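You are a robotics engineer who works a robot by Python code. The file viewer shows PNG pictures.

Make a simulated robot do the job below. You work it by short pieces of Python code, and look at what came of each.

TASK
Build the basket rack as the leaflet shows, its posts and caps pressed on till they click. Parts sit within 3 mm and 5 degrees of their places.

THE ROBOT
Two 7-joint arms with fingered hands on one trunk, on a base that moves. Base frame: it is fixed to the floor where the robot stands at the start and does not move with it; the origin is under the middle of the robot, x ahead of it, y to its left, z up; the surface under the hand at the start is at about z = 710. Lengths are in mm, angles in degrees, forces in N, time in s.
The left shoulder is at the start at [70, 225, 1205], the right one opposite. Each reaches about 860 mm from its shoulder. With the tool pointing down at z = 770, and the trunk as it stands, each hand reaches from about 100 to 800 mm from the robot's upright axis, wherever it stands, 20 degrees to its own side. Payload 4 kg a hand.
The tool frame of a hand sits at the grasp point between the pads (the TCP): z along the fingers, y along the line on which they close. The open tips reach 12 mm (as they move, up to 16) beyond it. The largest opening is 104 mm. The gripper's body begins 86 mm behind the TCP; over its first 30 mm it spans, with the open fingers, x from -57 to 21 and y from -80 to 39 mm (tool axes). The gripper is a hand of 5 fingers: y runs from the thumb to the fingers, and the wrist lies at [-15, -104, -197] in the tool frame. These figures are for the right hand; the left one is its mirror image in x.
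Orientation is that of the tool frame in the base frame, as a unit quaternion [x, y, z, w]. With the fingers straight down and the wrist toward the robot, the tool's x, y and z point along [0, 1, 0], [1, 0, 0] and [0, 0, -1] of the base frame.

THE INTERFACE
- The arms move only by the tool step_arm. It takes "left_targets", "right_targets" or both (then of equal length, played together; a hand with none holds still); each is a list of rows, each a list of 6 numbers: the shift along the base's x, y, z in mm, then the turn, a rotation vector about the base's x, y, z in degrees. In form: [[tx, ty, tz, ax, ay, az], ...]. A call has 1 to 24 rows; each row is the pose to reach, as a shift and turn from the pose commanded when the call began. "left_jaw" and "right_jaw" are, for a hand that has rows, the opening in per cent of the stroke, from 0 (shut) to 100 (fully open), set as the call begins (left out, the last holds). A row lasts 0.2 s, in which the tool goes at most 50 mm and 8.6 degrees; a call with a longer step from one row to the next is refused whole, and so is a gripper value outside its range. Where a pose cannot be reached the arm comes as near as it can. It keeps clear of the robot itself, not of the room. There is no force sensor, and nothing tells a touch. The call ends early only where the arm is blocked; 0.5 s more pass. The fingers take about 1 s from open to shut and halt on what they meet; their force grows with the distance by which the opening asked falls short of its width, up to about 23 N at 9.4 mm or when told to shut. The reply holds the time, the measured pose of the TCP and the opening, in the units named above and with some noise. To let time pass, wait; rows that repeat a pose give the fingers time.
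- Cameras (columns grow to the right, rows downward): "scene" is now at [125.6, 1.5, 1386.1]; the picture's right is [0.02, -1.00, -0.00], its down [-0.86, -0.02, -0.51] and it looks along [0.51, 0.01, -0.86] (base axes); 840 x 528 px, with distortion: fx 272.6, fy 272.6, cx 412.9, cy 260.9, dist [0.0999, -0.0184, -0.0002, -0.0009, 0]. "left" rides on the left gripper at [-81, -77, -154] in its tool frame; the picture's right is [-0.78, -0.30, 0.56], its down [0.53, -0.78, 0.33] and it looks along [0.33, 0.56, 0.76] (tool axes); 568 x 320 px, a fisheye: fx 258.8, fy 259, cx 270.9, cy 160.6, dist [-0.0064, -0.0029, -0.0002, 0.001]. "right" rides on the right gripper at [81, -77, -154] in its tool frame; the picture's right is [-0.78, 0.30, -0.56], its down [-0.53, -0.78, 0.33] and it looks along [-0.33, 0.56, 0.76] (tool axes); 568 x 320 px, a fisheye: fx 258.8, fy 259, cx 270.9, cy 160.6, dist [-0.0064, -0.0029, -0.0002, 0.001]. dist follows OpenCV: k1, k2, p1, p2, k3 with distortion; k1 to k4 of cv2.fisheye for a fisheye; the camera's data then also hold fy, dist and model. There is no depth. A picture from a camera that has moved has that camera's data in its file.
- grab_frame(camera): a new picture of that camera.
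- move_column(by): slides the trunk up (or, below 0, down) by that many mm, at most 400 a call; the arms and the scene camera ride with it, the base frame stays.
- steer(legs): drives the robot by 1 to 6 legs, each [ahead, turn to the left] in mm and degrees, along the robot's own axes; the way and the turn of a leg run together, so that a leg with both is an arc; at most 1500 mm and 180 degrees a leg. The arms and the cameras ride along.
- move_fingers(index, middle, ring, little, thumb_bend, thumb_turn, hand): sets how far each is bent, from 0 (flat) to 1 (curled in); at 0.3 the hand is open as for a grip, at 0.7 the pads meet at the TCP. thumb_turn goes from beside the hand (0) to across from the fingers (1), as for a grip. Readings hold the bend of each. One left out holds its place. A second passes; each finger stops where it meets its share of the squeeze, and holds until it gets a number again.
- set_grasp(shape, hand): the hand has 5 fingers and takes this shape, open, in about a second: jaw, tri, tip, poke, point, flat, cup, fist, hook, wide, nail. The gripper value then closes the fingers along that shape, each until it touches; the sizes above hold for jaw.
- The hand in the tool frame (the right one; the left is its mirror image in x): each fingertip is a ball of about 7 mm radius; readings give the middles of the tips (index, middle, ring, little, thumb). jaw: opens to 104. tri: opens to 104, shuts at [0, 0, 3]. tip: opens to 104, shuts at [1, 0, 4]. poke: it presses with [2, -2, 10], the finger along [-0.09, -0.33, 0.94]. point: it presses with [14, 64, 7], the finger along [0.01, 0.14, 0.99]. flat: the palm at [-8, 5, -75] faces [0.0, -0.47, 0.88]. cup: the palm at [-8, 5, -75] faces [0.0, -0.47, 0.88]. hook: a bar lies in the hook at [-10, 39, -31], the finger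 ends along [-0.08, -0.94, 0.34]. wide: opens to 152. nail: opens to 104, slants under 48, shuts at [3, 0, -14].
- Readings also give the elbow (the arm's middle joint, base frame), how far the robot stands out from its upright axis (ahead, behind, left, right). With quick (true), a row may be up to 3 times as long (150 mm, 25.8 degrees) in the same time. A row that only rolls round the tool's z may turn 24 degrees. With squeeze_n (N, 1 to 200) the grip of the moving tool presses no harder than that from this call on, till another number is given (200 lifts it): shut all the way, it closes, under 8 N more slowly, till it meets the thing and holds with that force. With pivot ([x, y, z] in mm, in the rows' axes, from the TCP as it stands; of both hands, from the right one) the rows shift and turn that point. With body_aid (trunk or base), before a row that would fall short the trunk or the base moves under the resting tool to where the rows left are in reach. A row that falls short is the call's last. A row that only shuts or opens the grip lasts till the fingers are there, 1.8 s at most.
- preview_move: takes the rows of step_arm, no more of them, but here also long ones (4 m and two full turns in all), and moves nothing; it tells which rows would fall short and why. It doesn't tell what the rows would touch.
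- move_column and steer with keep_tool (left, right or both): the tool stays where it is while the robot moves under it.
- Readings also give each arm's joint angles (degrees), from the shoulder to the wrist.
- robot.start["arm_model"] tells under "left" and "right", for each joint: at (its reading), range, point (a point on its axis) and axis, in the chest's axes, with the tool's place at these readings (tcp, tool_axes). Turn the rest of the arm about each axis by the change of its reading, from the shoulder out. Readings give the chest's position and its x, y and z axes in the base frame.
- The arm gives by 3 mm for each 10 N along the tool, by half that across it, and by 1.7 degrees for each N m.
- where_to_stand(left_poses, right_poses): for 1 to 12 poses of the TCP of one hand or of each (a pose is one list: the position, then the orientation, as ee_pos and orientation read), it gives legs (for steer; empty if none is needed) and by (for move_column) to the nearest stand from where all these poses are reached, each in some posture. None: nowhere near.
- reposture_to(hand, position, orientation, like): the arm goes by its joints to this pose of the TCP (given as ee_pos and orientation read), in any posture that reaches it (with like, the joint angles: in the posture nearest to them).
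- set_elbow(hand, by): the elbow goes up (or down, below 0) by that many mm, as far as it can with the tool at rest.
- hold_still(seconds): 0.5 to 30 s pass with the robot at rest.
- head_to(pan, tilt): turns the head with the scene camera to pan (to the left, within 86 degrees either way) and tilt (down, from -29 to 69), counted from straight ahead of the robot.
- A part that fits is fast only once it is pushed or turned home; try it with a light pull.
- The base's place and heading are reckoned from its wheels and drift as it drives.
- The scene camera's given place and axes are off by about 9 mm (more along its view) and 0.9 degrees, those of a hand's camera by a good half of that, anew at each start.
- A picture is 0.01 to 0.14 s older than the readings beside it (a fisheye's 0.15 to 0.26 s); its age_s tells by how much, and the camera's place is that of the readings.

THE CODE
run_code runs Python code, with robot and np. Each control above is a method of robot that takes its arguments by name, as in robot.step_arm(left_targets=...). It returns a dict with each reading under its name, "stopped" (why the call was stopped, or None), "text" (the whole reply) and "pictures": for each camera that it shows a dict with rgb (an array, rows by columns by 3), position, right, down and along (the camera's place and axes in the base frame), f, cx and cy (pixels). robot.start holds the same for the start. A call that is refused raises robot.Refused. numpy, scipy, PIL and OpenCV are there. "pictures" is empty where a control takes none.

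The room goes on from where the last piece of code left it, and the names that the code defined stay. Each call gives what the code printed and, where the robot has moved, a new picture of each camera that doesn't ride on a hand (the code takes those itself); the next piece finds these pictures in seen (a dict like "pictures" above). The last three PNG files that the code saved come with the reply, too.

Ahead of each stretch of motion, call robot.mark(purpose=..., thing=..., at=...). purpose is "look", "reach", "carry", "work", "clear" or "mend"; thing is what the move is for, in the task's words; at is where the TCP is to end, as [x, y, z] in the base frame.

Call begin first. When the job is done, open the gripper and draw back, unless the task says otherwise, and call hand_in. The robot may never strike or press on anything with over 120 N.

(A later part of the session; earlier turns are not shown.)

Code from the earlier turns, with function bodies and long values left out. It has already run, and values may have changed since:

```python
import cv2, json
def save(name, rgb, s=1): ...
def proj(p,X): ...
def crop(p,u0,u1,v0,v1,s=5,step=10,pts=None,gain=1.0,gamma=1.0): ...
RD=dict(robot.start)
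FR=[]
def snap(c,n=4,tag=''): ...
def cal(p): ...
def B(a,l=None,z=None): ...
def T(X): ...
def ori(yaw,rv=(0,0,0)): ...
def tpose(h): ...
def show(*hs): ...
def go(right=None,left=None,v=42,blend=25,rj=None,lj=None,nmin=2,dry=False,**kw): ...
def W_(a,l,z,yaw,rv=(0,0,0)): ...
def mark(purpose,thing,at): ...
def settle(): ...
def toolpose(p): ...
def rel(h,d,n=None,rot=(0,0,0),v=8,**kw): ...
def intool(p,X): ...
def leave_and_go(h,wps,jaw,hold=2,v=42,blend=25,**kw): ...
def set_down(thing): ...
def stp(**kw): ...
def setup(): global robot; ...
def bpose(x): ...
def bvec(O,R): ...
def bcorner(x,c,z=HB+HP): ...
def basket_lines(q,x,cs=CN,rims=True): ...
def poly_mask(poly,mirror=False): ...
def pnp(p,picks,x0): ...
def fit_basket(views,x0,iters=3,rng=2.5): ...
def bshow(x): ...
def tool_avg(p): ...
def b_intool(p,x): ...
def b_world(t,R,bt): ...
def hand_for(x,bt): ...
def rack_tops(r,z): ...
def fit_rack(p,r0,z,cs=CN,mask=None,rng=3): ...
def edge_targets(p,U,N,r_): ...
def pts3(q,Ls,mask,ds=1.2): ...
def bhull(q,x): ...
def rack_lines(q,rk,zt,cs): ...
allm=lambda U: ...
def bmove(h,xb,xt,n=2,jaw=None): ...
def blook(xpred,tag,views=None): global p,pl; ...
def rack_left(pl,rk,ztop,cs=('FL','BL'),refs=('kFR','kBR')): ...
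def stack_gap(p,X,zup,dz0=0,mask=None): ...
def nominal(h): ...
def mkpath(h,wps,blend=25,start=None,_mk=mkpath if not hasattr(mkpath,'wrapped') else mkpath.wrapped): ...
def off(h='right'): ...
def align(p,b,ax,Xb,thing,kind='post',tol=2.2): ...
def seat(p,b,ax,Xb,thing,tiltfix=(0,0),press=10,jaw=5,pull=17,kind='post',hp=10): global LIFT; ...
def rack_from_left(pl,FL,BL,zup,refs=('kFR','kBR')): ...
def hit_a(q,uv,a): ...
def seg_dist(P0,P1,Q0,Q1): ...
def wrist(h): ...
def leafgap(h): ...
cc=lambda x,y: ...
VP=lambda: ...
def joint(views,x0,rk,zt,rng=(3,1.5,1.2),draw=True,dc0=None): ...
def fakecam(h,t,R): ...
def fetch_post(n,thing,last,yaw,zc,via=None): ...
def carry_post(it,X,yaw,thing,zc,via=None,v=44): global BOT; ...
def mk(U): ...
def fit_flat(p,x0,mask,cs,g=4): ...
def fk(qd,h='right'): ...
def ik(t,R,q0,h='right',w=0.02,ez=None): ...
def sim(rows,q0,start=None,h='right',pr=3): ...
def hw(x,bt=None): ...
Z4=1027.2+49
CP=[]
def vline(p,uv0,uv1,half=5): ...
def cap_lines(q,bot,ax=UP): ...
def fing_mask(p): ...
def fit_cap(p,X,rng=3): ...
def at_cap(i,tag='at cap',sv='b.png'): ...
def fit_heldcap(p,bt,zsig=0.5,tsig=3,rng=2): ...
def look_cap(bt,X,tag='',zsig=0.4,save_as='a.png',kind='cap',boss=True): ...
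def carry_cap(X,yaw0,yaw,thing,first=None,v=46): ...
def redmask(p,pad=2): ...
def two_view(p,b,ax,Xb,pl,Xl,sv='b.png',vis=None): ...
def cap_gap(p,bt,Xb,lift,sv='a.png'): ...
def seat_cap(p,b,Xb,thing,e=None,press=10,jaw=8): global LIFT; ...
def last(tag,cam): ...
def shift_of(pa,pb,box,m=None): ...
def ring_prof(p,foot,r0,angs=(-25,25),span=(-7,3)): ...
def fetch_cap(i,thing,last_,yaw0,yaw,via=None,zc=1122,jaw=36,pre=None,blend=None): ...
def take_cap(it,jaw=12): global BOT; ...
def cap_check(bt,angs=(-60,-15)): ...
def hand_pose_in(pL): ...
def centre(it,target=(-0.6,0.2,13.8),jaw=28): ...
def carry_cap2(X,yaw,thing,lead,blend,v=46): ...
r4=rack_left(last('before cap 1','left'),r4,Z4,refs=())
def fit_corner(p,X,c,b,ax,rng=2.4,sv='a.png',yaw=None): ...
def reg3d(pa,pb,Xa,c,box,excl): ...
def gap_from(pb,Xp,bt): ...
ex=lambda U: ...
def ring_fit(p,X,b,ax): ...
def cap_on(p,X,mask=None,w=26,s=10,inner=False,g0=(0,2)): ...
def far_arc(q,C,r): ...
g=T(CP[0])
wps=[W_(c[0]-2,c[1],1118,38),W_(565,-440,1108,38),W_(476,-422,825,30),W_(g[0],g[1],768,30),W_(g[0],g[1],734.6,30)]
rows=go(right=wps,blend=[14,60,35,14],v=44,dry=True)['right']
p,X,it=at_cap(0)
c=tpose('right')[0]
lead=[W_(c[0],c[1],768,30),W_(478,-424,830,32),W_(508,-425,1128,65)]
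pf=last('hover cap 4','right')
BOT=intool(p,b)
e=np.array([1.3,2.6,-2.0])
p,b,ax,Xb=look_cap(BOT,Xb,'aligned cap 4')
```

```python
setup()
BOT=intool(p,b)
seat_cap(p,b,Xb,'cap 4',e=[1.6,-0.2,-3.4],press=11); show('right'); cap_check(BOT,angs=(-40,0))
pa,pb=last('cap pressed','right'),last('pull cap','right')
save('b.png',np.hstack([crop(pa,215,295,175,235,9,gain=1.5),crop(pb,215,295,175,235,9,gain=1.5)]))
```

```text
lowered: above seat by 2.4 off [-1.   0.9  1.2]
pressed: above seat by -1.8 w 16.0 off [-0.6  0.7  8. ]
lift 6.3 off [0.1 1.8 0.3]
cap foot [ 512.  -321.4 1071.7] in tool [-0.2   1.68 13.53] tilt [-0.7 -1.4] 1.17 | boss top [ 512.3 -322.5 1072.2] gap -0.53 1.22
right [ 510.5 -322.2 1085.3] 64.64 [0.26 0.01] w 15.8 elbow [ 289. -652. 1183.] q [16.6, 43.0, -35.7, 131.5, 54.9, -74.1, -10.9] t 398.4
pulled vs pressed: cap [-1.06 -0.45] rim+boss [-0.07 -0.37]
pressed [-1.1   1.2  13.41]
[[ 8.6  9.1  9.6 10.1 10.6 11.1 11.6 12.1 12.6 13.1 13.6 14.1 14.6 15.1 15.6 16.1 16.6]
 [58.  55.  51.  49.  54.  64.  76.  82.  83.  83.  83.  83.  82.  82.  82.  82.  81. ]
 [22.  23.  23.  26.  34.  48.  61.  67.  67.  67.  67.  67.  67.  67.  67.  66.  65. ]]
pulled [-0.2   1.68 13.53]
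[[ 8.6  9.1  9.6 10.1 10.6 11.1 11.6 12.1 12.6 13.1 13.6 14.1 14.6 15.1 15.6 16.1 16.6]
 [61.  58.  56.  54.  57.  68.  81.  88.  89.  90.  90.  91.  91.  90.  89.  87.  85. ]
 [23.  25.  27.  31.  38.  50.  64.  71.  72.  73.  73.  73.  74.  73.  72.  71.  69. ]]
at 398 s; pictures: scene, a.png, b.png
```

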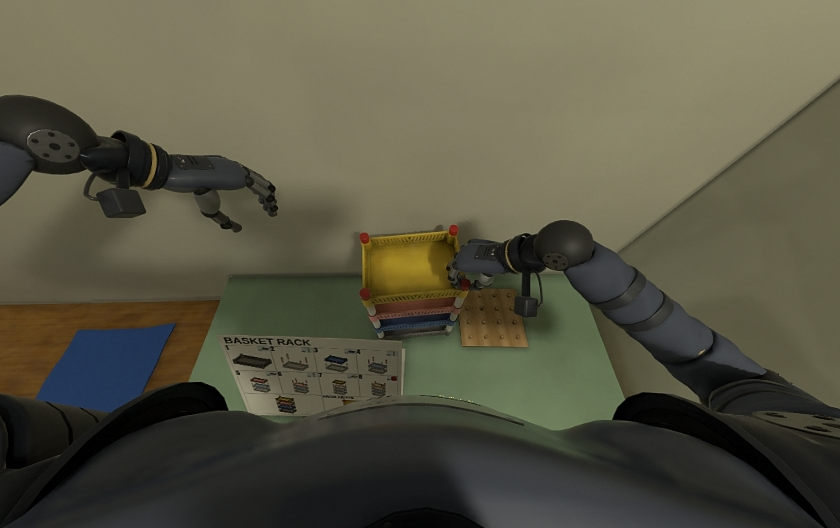

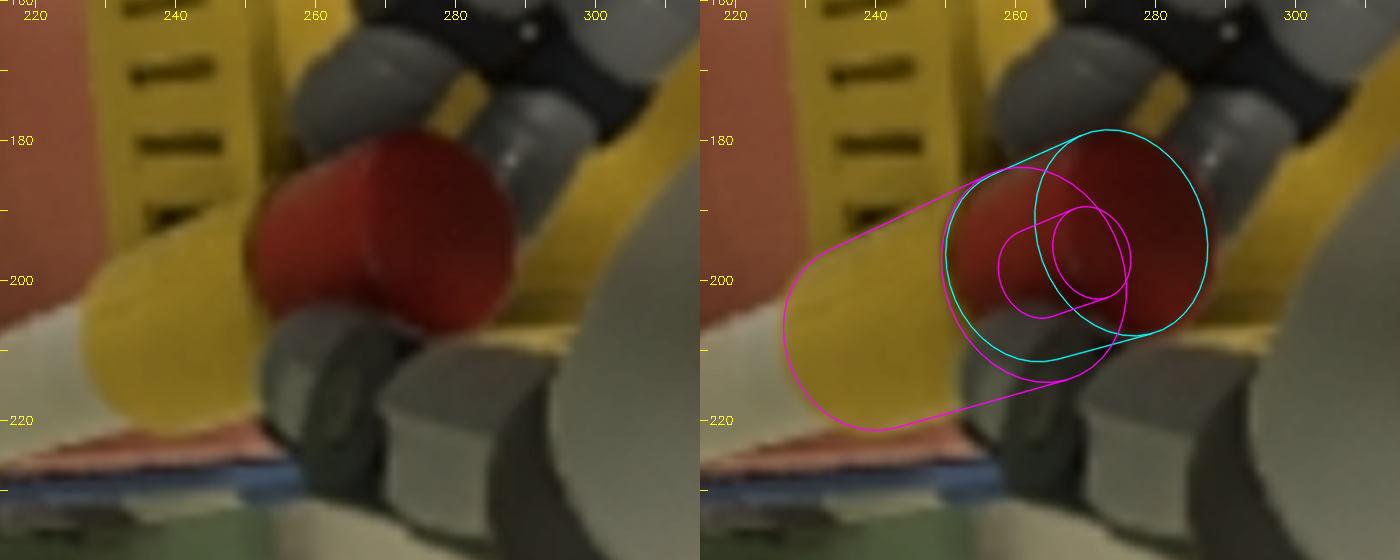

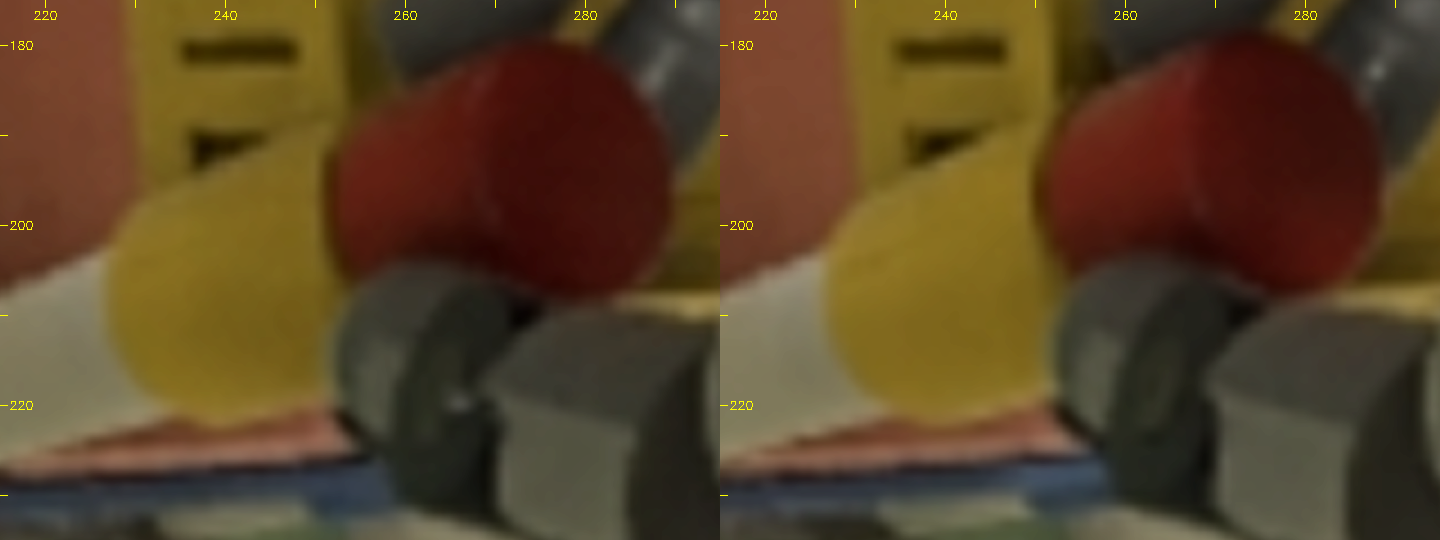

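```python
setup()
p0=last('pull cap','right'); t0,R0t=toolpose(p0); q0=cal(p0)
def cam_at(t,R):
    q=dict(q0); D=R*R0t.inv(); q['position']=t+D.apply(q0['position']-t0)
    for k in ('right','down','along'): q[k]=D.apply(q0[k])
    return q
tp=rack_tops(r4,Z4)
for cand in ((560,-500,1060,100,0),(600,-500,1020,115,0),(600,-480,1000,125,0),(590,-480,1040,115,15),(600,-480,1000,120,20),(590,-500,1000,110,25)):
    a,l,z,yaw,tl=cand; R=ori(yaw,(tl*np.sin(np.radians(yaw)),-tl*np.cos(np.radians(yaw)),0)); t=B(a,l,z); q=cam_at(t,R)
    print(cand,'cam',T(q['position']).round(0),{c:[proj(q,np.r_[tp[c][:2],zz]).ravel().round(0).tolist() for zz in (1083,960,750)] for c in('FR','BR')})
    qq,e,el=ik(t,R,np.array(RD['right_joint angles'])); print('     ',qq.round(0),round(e,1),el.round(0),'wrist',T(t+R.apply([-15,-104,-197])).round(0))
```

```text
(560, -500, 1060, 100, 0) cam [ 498. -593. 1207.] {'FR': [[318.0, 40.0], [258.0, 95.0], [203.0, 149.0]], 'BR': [[397.0, 126.0], [329.0, 158.0], [258.0, 190.0]]}
      [ 20.  50. -21.  99.  90. -92. -78.] 0.0 [ 296. -684. 1221.] wrist [ 593. -600. 1257.]
(600, -500, 1020, 115, 0) cam [ 564. -606. 1167.] {'FR': [[352.0, 20.0], [284.0, 77.0], [218.0, 139.0]], 'BR': [[425.0, 127.0], [348.0, 162.0], [266.0, 196.0]]}
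      [  31.   41.  -30.   81.   85. -100.  -97.] 0.0 [ 353. -647. 1210.] wrist [ 658. -588. 1217.]
(600, -480, 1000, 125, 0) cam [ 583. -591. 1147.] {'FR': [[380.0, 31.0], [303.0, 88.0], [229.0, 148.0]], 'BR': [[449.0, 154.0], [361.0, 186.0], [270.0, 215.0]]}
      [  34.   37.  -35.   77.   83. -102. -105.] 0.0 [ 370. -629. 1205.] wrist [ 672. -557. 1197.]
(590, -480, 1040, 115, 15) cam [ 569. -618. 1161.] {'FR': [[310.0, 60.0], [248.0, 123.0], [187.0, 190.0]], 'BR': [[390.0, 153.0], [318.0, 199.0], [239.0, 244.0]]}
      [  30.   37.  -23.   74.   93. -108.  -99.] 0.0 [ 358. -629. 1196.] wrist [ 668. -611. 1203.]
(600, -480, 1000, 120, 20) cam [ 596. -628. 1110.] {'FR': [[328.0, 47.0], [263.0, 114.0], [192.0, 193.0]], 'BR': [[410.0, 140.0], [335.0, 195.0], [246.0, 253.0]]}
      [  36.   31.  -25.   56.   90. -112. -113.] 0.0 [ 389. -599. 1195.] wrist [ 696. -615. 1150.]
(590, -500, 1000, 110, 25) cam [ 564. -654. 1099.] {'FR': [[308.0, 45.0], [248.0, 113.0], [180.0, 197.0]], 'BR': [[389.0, 125.0], [324.0, 182.0], [241.0, 247.0]]}
      [  30.   33.  -18.   57.   94. -110. -110.] 0.0 [ 363. -613. 1186.] wrist [ 665. -662. 1135.]
at 398 s; pictures: none, as the robot has not moved
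```

```python
setup()
PTS=np.array([np.r_[tp[c][:2],zz]+B(da,dl,0) for c in('FR','BR') for zz in (1086,1030,960,850,750) for da,dl in((-12,0),(12,0),(0,12))])
hp=np.array([[250,175],[262,138],[288,108],[338,88],[568,0],[568,320],[420,320],[380,240],[300,262],[242,245],[242,212]],np.float32)
out=[]
for a in (520,560,600,630):
  for l in (-440,-480,-520,-560):
    for z in (1080,1120,1160):
      for yaw in (50,65,80,95):
        for tl in (0,15,30):
            R=ori(yaw,(tl*np.sin(np.radians(yaw)),-tl*np.cos(np.radians(yaw)),0)); t=B(a,l,z); q=fakecam('right',t,R); U=proj(q,PTS)
            ok=np.mean([(10<v<310) and u>40 and cv2.pointPolygonTest(hp,(float(u),float(v)),True)<-3 for u,v in U])
            w=T(t+R.apply([-15,-104,-197]))
            if ok>0.93 and w[0]<660: out.append((round(np.linalg.norm(q['position']-tp['BR'])),a,l,z,yaw,tl,round(ok,2),T(q['position']).round(0).tolist()))
out.sort(); print(len(out)); [print(o) for o in out[:14]]
```

```text
273
(247, 630, -440, 1080, 50, 0, np.float64(1.0), [518.0, -452.0, 1227.0])
(260, 630, -440, 1080, 65, 0, np.float64(1.0), [526.0, -481.0, 1227.0])
(262, 630, -440, 1080, 50, 15, np.float64(1.0), [496.0, -479.0, 1201.0])
(265, 600, -440, 1080, 50, 0, np.float64(1.0), [488.0, -452.0, 1227.0])
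(271, 630, -480, 1080, 50, 0, np.float64(0.97), [518.0, -492.0, 1227.0])
(273, 630, -440, 1080, 50, 30, np.float64(1.0), [478.0, -500.0, 1166.0])
(273, 630, -440, 1120, 50, 0, np.float64(1.0), [518.0, -452.0, 1267.0])
(276, 600, -440, 1080, 65, 0, np.float64(0.97), [496.0, -481.0, 1227.0])
(276, 630, -440, 1080, 65, 15, np.float64(1.0), [511.0, -513.0, 1201.0])
(282, 600, -440, 1080, 50, 15, np.float64(1.0), [466.0, -479.0, 1201.0])
(283, 630, -440, 1120, 50, 15, np.float64(1.0), [496.0, -479.0, 1241.0])
(285, 630, -440, 1120, 65, 0, np.float64(1.0), [526.0, -481.0, 1267.0])
(286, 630, -440, 1080, 80, 15, np.float64(0.93), [534.0, -541.0, 1201.0])
(288, 600, -480, 1080, 50, 0, np.float64(0.97), [488.0, -492.0, 1227.0])
at 398 s; pictures: none, as the robot has not moved
```

```python
setup()
set_down('cap 4'); c=tpose('right')[0]
yaw=65; tl=15; rv=(tl*np.sin(np.radians(yaw)),-tl*np.cos(np.radians(yaw)),0)
mark('clear','cap 4',[605,-475,1115])
leave_and_go('right',[W_(c[0],c[1],1120,65),W_(605,-475,1115,yaw,rv)],55,hold=3,v=40,blend=[20]); settle(); show()
pr=snap('right',16,'final'); pl=snap('left',16,'final'); ps=snap('scene',16,'final')
save('a.png',crop(pr,110,330,0,260,4,gain=1.3)); save('b.png',crop(pl,300,460,0,180,6,gain=1.3)); save('c.png',crop(ps,345,485,215,345,7,gain=1.3))
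```

```text
left [ 588.7   80.3 1212.8] -50.24 [0.1  0.13] w 45.1 elbow [ 276.  345. 1418.] q [83.4, 87.1, -84.8, 122.8, 98.1, -53.0, -15.6] t 403.8
right [ 605.2 -472.1 1115.1] 65.19 [ 6.24 13.4 ] w 57.0 elbow [ 260. -702. 1236.] q [11.6, 54.8, -12.6, 106.6, 95.9, -64.9, -51.6] t 403.8
at 404 s; pictures: scene, a.png, b.png, c.png
```

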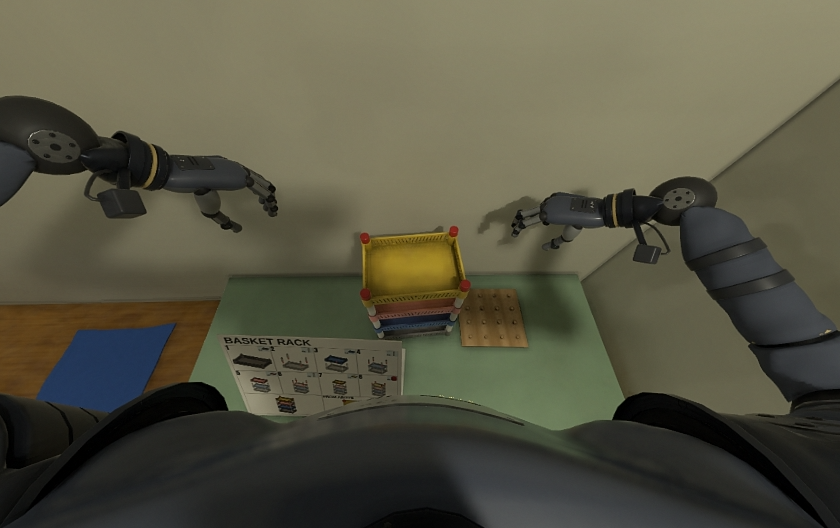

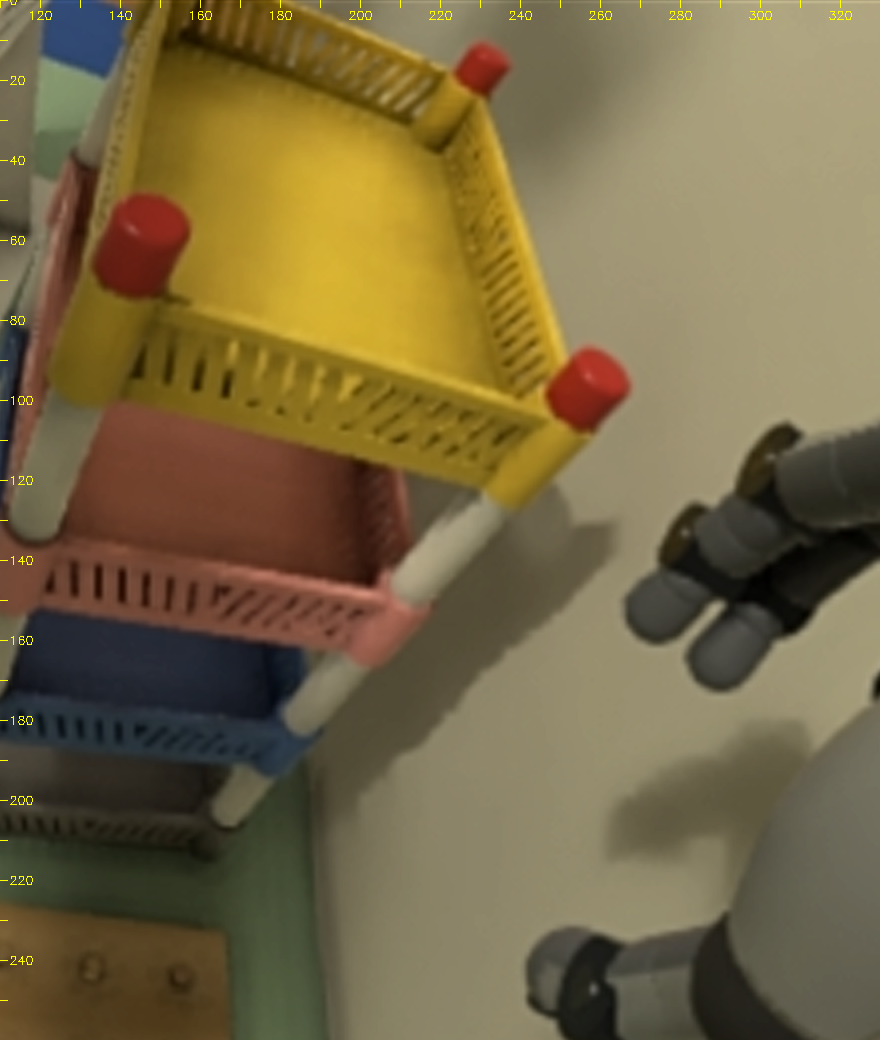

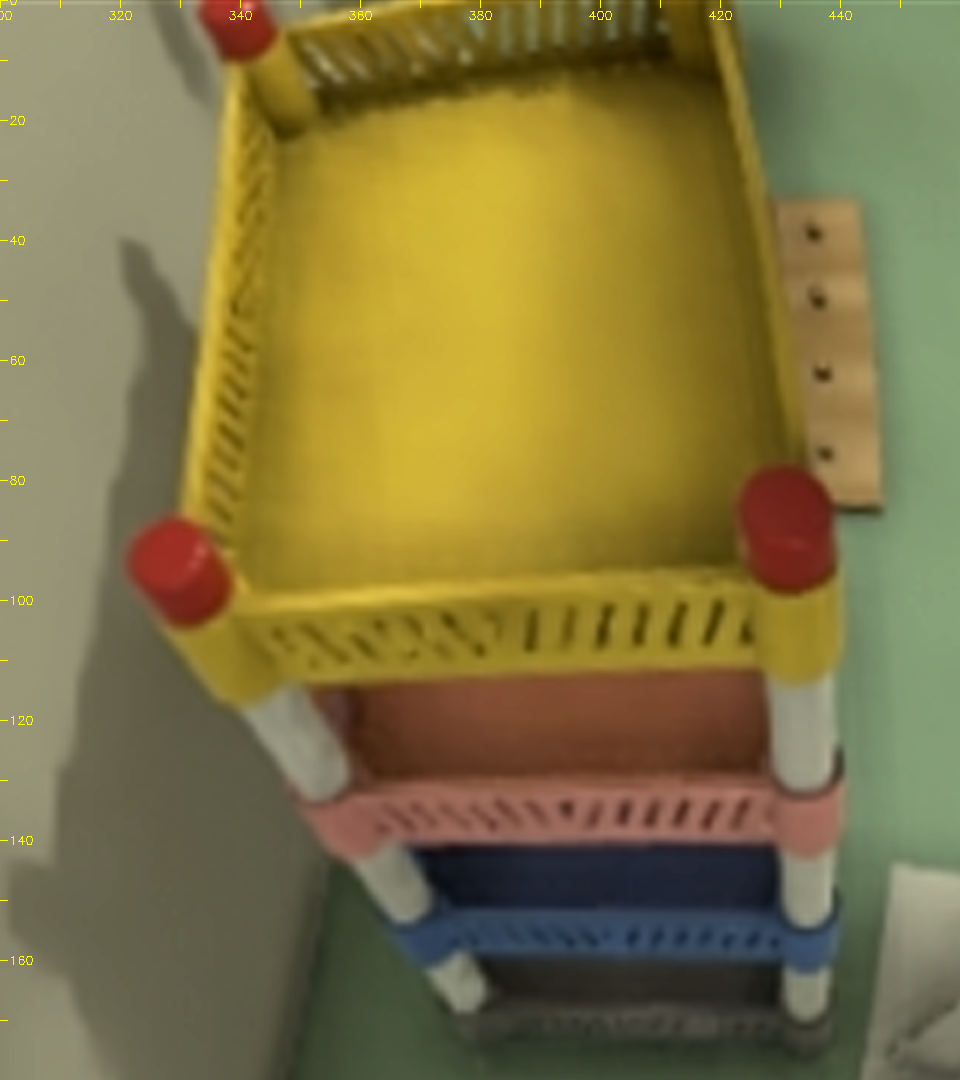

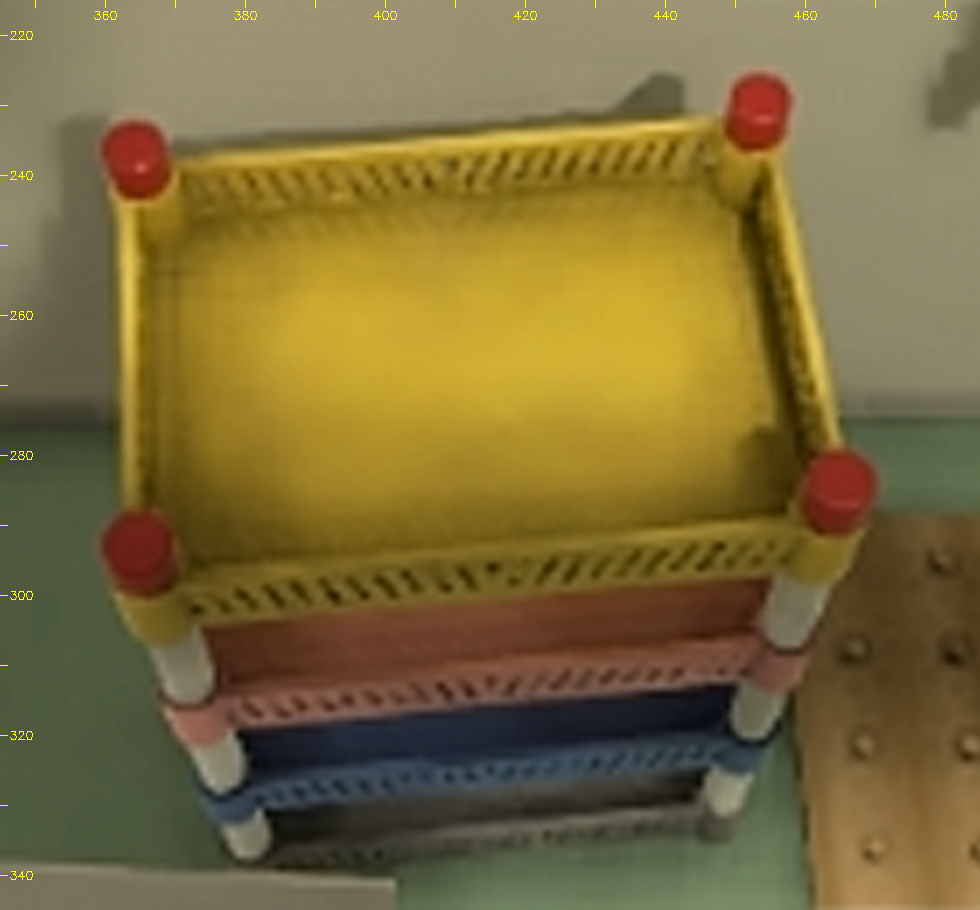

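```python
setup()
Zs={'blue':865.7,'pink':971.0,'yellow':1076.2}
base=np.array([571.2,-215.8,3.75]); ims=[]
r5=np.array([578.5,-211,5.2])
for c,pp in (('FL',pl),('BL',pl),('FR',pr),('BR',pr)):
    print('==',c)
    for k,(nm,z) in enumerate(Zs.items()):
        r=base+(r5-base)*(k+1)/3; print('  ',nm,stack_gap(pp,rack_tops(r,z)[c],z))
    x,im=cap_on(pp,rack_tops(r5,Z4)[c],w=32,s=6); ims.append(im)
save('a.png',np.hstack(ims))
```

```text
== FL
   blue (array([ 492.3, -109.6]), np.float64(-2.7), np.float64(2.47))
   pink (array([ 492.9, -107.6]), np.float64(3.26), np.float64(2.47))
   yellow (array([ 493.8, -108.1]), np.float64(2.54), np.float64(2.5))
[ 493.8 -109.3] gap -2.66 2.67
== BL
   blue (array([638.2, -96.3]), np.float64(3.34), np.float64(2.27))
   pink (array([639.2, -95.7]), np.float64(2.48), np.float64(2.45))
   yellow (array([640.2, -95.6]), np.float64(2.28), np.float64(2.35))
[641.4 -96.9] gap -0.71 2.64
== FR
   blue (array([ 509.5, -323.2]), np.float64(4.83), np.float64(2.51))
   pink (array([ 510.5, -321.5]), np.float64(0.37), np.float64(2.71))
   yellow (array([ 510.4, -323.5]), np.float64(5.1), np.float64(2.24))
[ 511.2 -318.9] gap 0.96 2.61
== BR
   blue (array([ 654.4, -312.1]), np.float64(5.06), np.float64(2.14))
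   pink (array([ 655.6, -310.5]), np.float64(2.19), np.float64(2.3))
   yellow (array([ 656.5, -309. ]), np.float64(2.97), np.float64(2.36))
[ 659.  -306.1] gap 0.53 3.04
at 404 s; pictures: a.png
```

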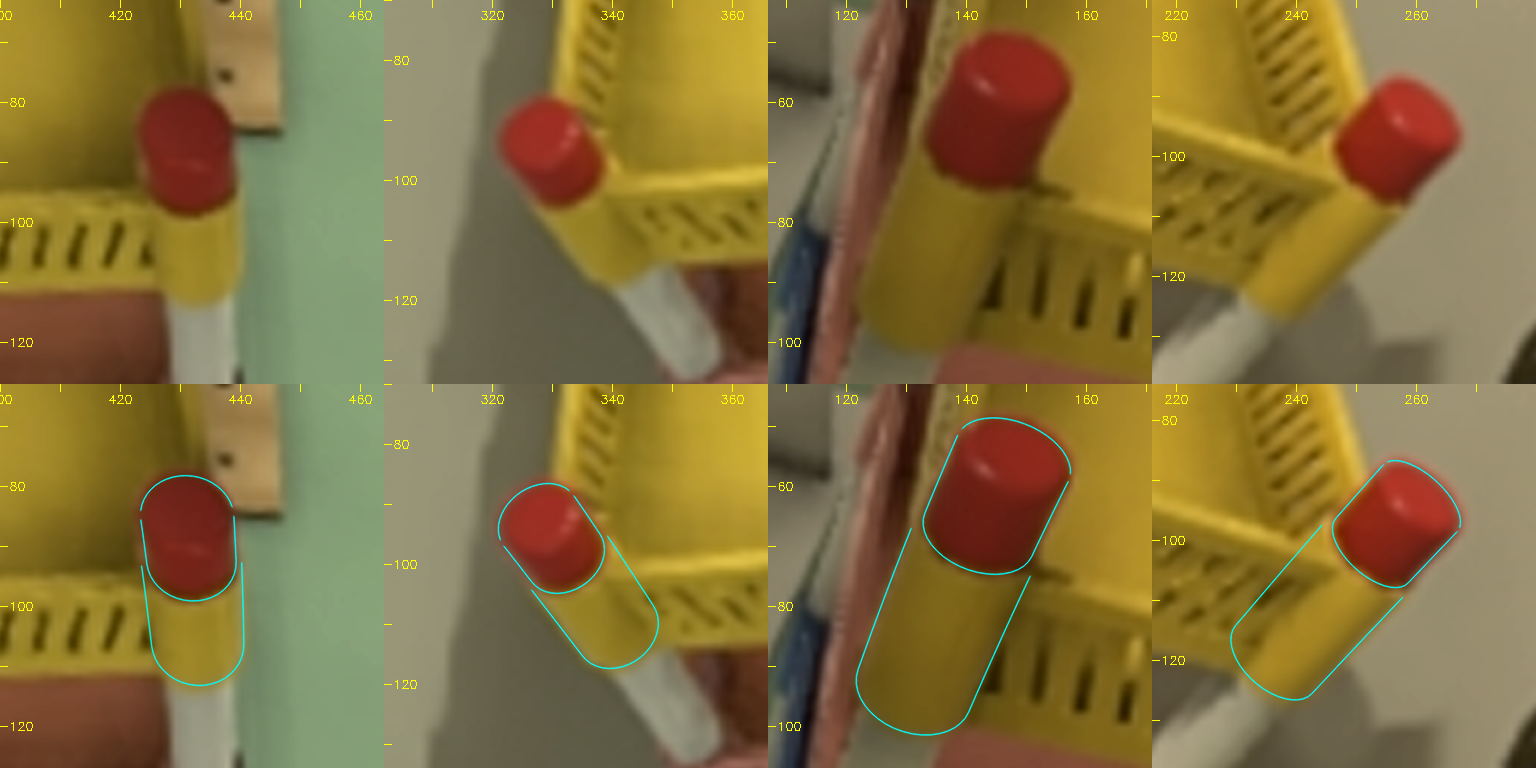

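```python
setup()
tags=['yellow down','yellow released','before cap 1','cap 1 on','cap 2 on','cap 3 pulled']
seq=[last(t_,'left') for t_ in tags]+[f for f in FR if f['tag'] in('cap pressed','pull cap') and f['cam']=='left'][-4:]+[pl]
ref=last('before cap 1','left')
boxes={'leaflet':(446,480,135,180),'grey':(374,440,165,176),'blue':(366,440,149,163),'pink':(352,440,126,144),'yel':(336,442,104,118),'yelfar':(345,415,12,26)}
for f in seq:
    s={n:shift_of(ref,f,bx) for n,bx in boxes.items()}; print('%-16s'%f['tag'],'leaflet',s['leaflet'],{n:(v-s['leaflet']).round(2).tolist() for n,v in s.items() if n!='leaflet'})
q=cal(pl)
for n,X in (('grey',B(565,-105,740)),('blue',B(565,-105,840)),('pink',B(565,-105,945)),('yel',B(565,-105,1035)),('yelfar',B(585,-315,1032))):
    print(n,[ (proj(q,X+B(*d))-proj(q,X)).round(2).ravel().tolist() for d in ((1,0,0),(0,1,0),(0,0,1))])
```

```text
yellow down      leaflet [0.1  0.03] {'grey': [0.04, 0.0], 'blue': [-0.03, 0.03], 'pink': [-0.02, 0.05], 'yel': [0.05, 0.1], 'yelfar': [8.39, 4.13]}
yellow released  leaflet [-0.03  0.01] {'grey': [0.01, -0.01], 'blue': [0.02, 0.0], 'pink': [0.02, 0.01], 'yel': [0.02, 0.0], 'yelfar': [0.02, 0.01]}
before cap 1     leaflet [0. 0.] {'grey': [-0.0, 0.0], 'blue': [0.0, 0.0], 'pink': [0.0, -0.0], 'yel': [-0.0, 0.0], 'yelfar': [-0.0, 0.0]}
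cap 1 on         leaflet [0.04 0.02] {'grey': [-0.06, -0.05], 'blue': [-0.03, 0.03], 'pink': [0.02, 0.06], 'yel': [0.02, 0.07], 'yelfar': [-0.12, 0.1]}
cap 2 on         leaflet [-0.07 -0.05] {'grey': [-0.17, 0.28], 'blue': [-0.07, 0.64], 'pink': [-0.07, 0.7], 'yel': [-0.25, 0.68], 'yelfar': [0.67, 0.13]}
cap 3 pulled     leaflet [0.07 0.05] {'grey': [-0.14, 0.29], 'blue': [-0.07, 0.55], 'pink': [-0.15, 0.74], 'yel': [-0.22, 0.81], 'yelfar': [0.36, -0.15]}
cap pressed      leaflet [-0.65 -0.04] {'grey': [0.02, 0.19], 'blue': [0.04, 0.58], 'pink': [-0.34, 0.94], 'yel': [-0.68, 1.12], 'yelfar': [0.84, 0.9]}
pull cap         leaflet [0.07 0.05] {'grey': [-0.14, 0.28], 'blue': [-0.07, 0.55], 'pink': [-0.15, 0.74], 'yel': [-0.22, 0.81], 'yelfar': [0.36, -0.15]}
cap pressed      leaflet [-0.65  0.14] {'grey': [-0.02, 0.6], 'blue': [-0.24, 1.1], 'pink': [-0.61, 1.33], 'yel': [-0.98, 1.6], 'yelfar': [6.22, 0.66]}
pull cap         leaflet [ 0.04 -0.02] {'grey': [-0.66, 1.0], 'blue': [-0.56, 1.22], 'pink': [-0.73, 1.54], 'yel': [-0.93, 1.65], 'yelfar': [5.45, -0.94]}
final            leaflet [-0.05 -0.02] {'grey': [-0.6, 0.93], 'blue': [-0.55, 1.21], 'pink': [-0.71, 1.5], 'yel': [-0.81, 1.72], 'yelfar': [-0.8, 1.21]}
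grey [[-0.38, -0.04], [-0.05, 0.38], [-0.04, -0.13]]
blue [[-0.44, -0.04], [-0.06, 0.44], [-0.05, -0.17]]
pink [[-0.53, -0.03], [-0.06, 0.51], [-0.08, -0.24]]
yel [[-0.64, -0.01], [-0.06, 0.58], [-0.13, -0.34]]
yelfar [[-0.48, 0.05], [-0.01, 0.32], [-0.14, -0.37]]
at 404 s; pictures: none, as the robot has not moved
```

Request:
hand_in()

```text
Handed in.
```

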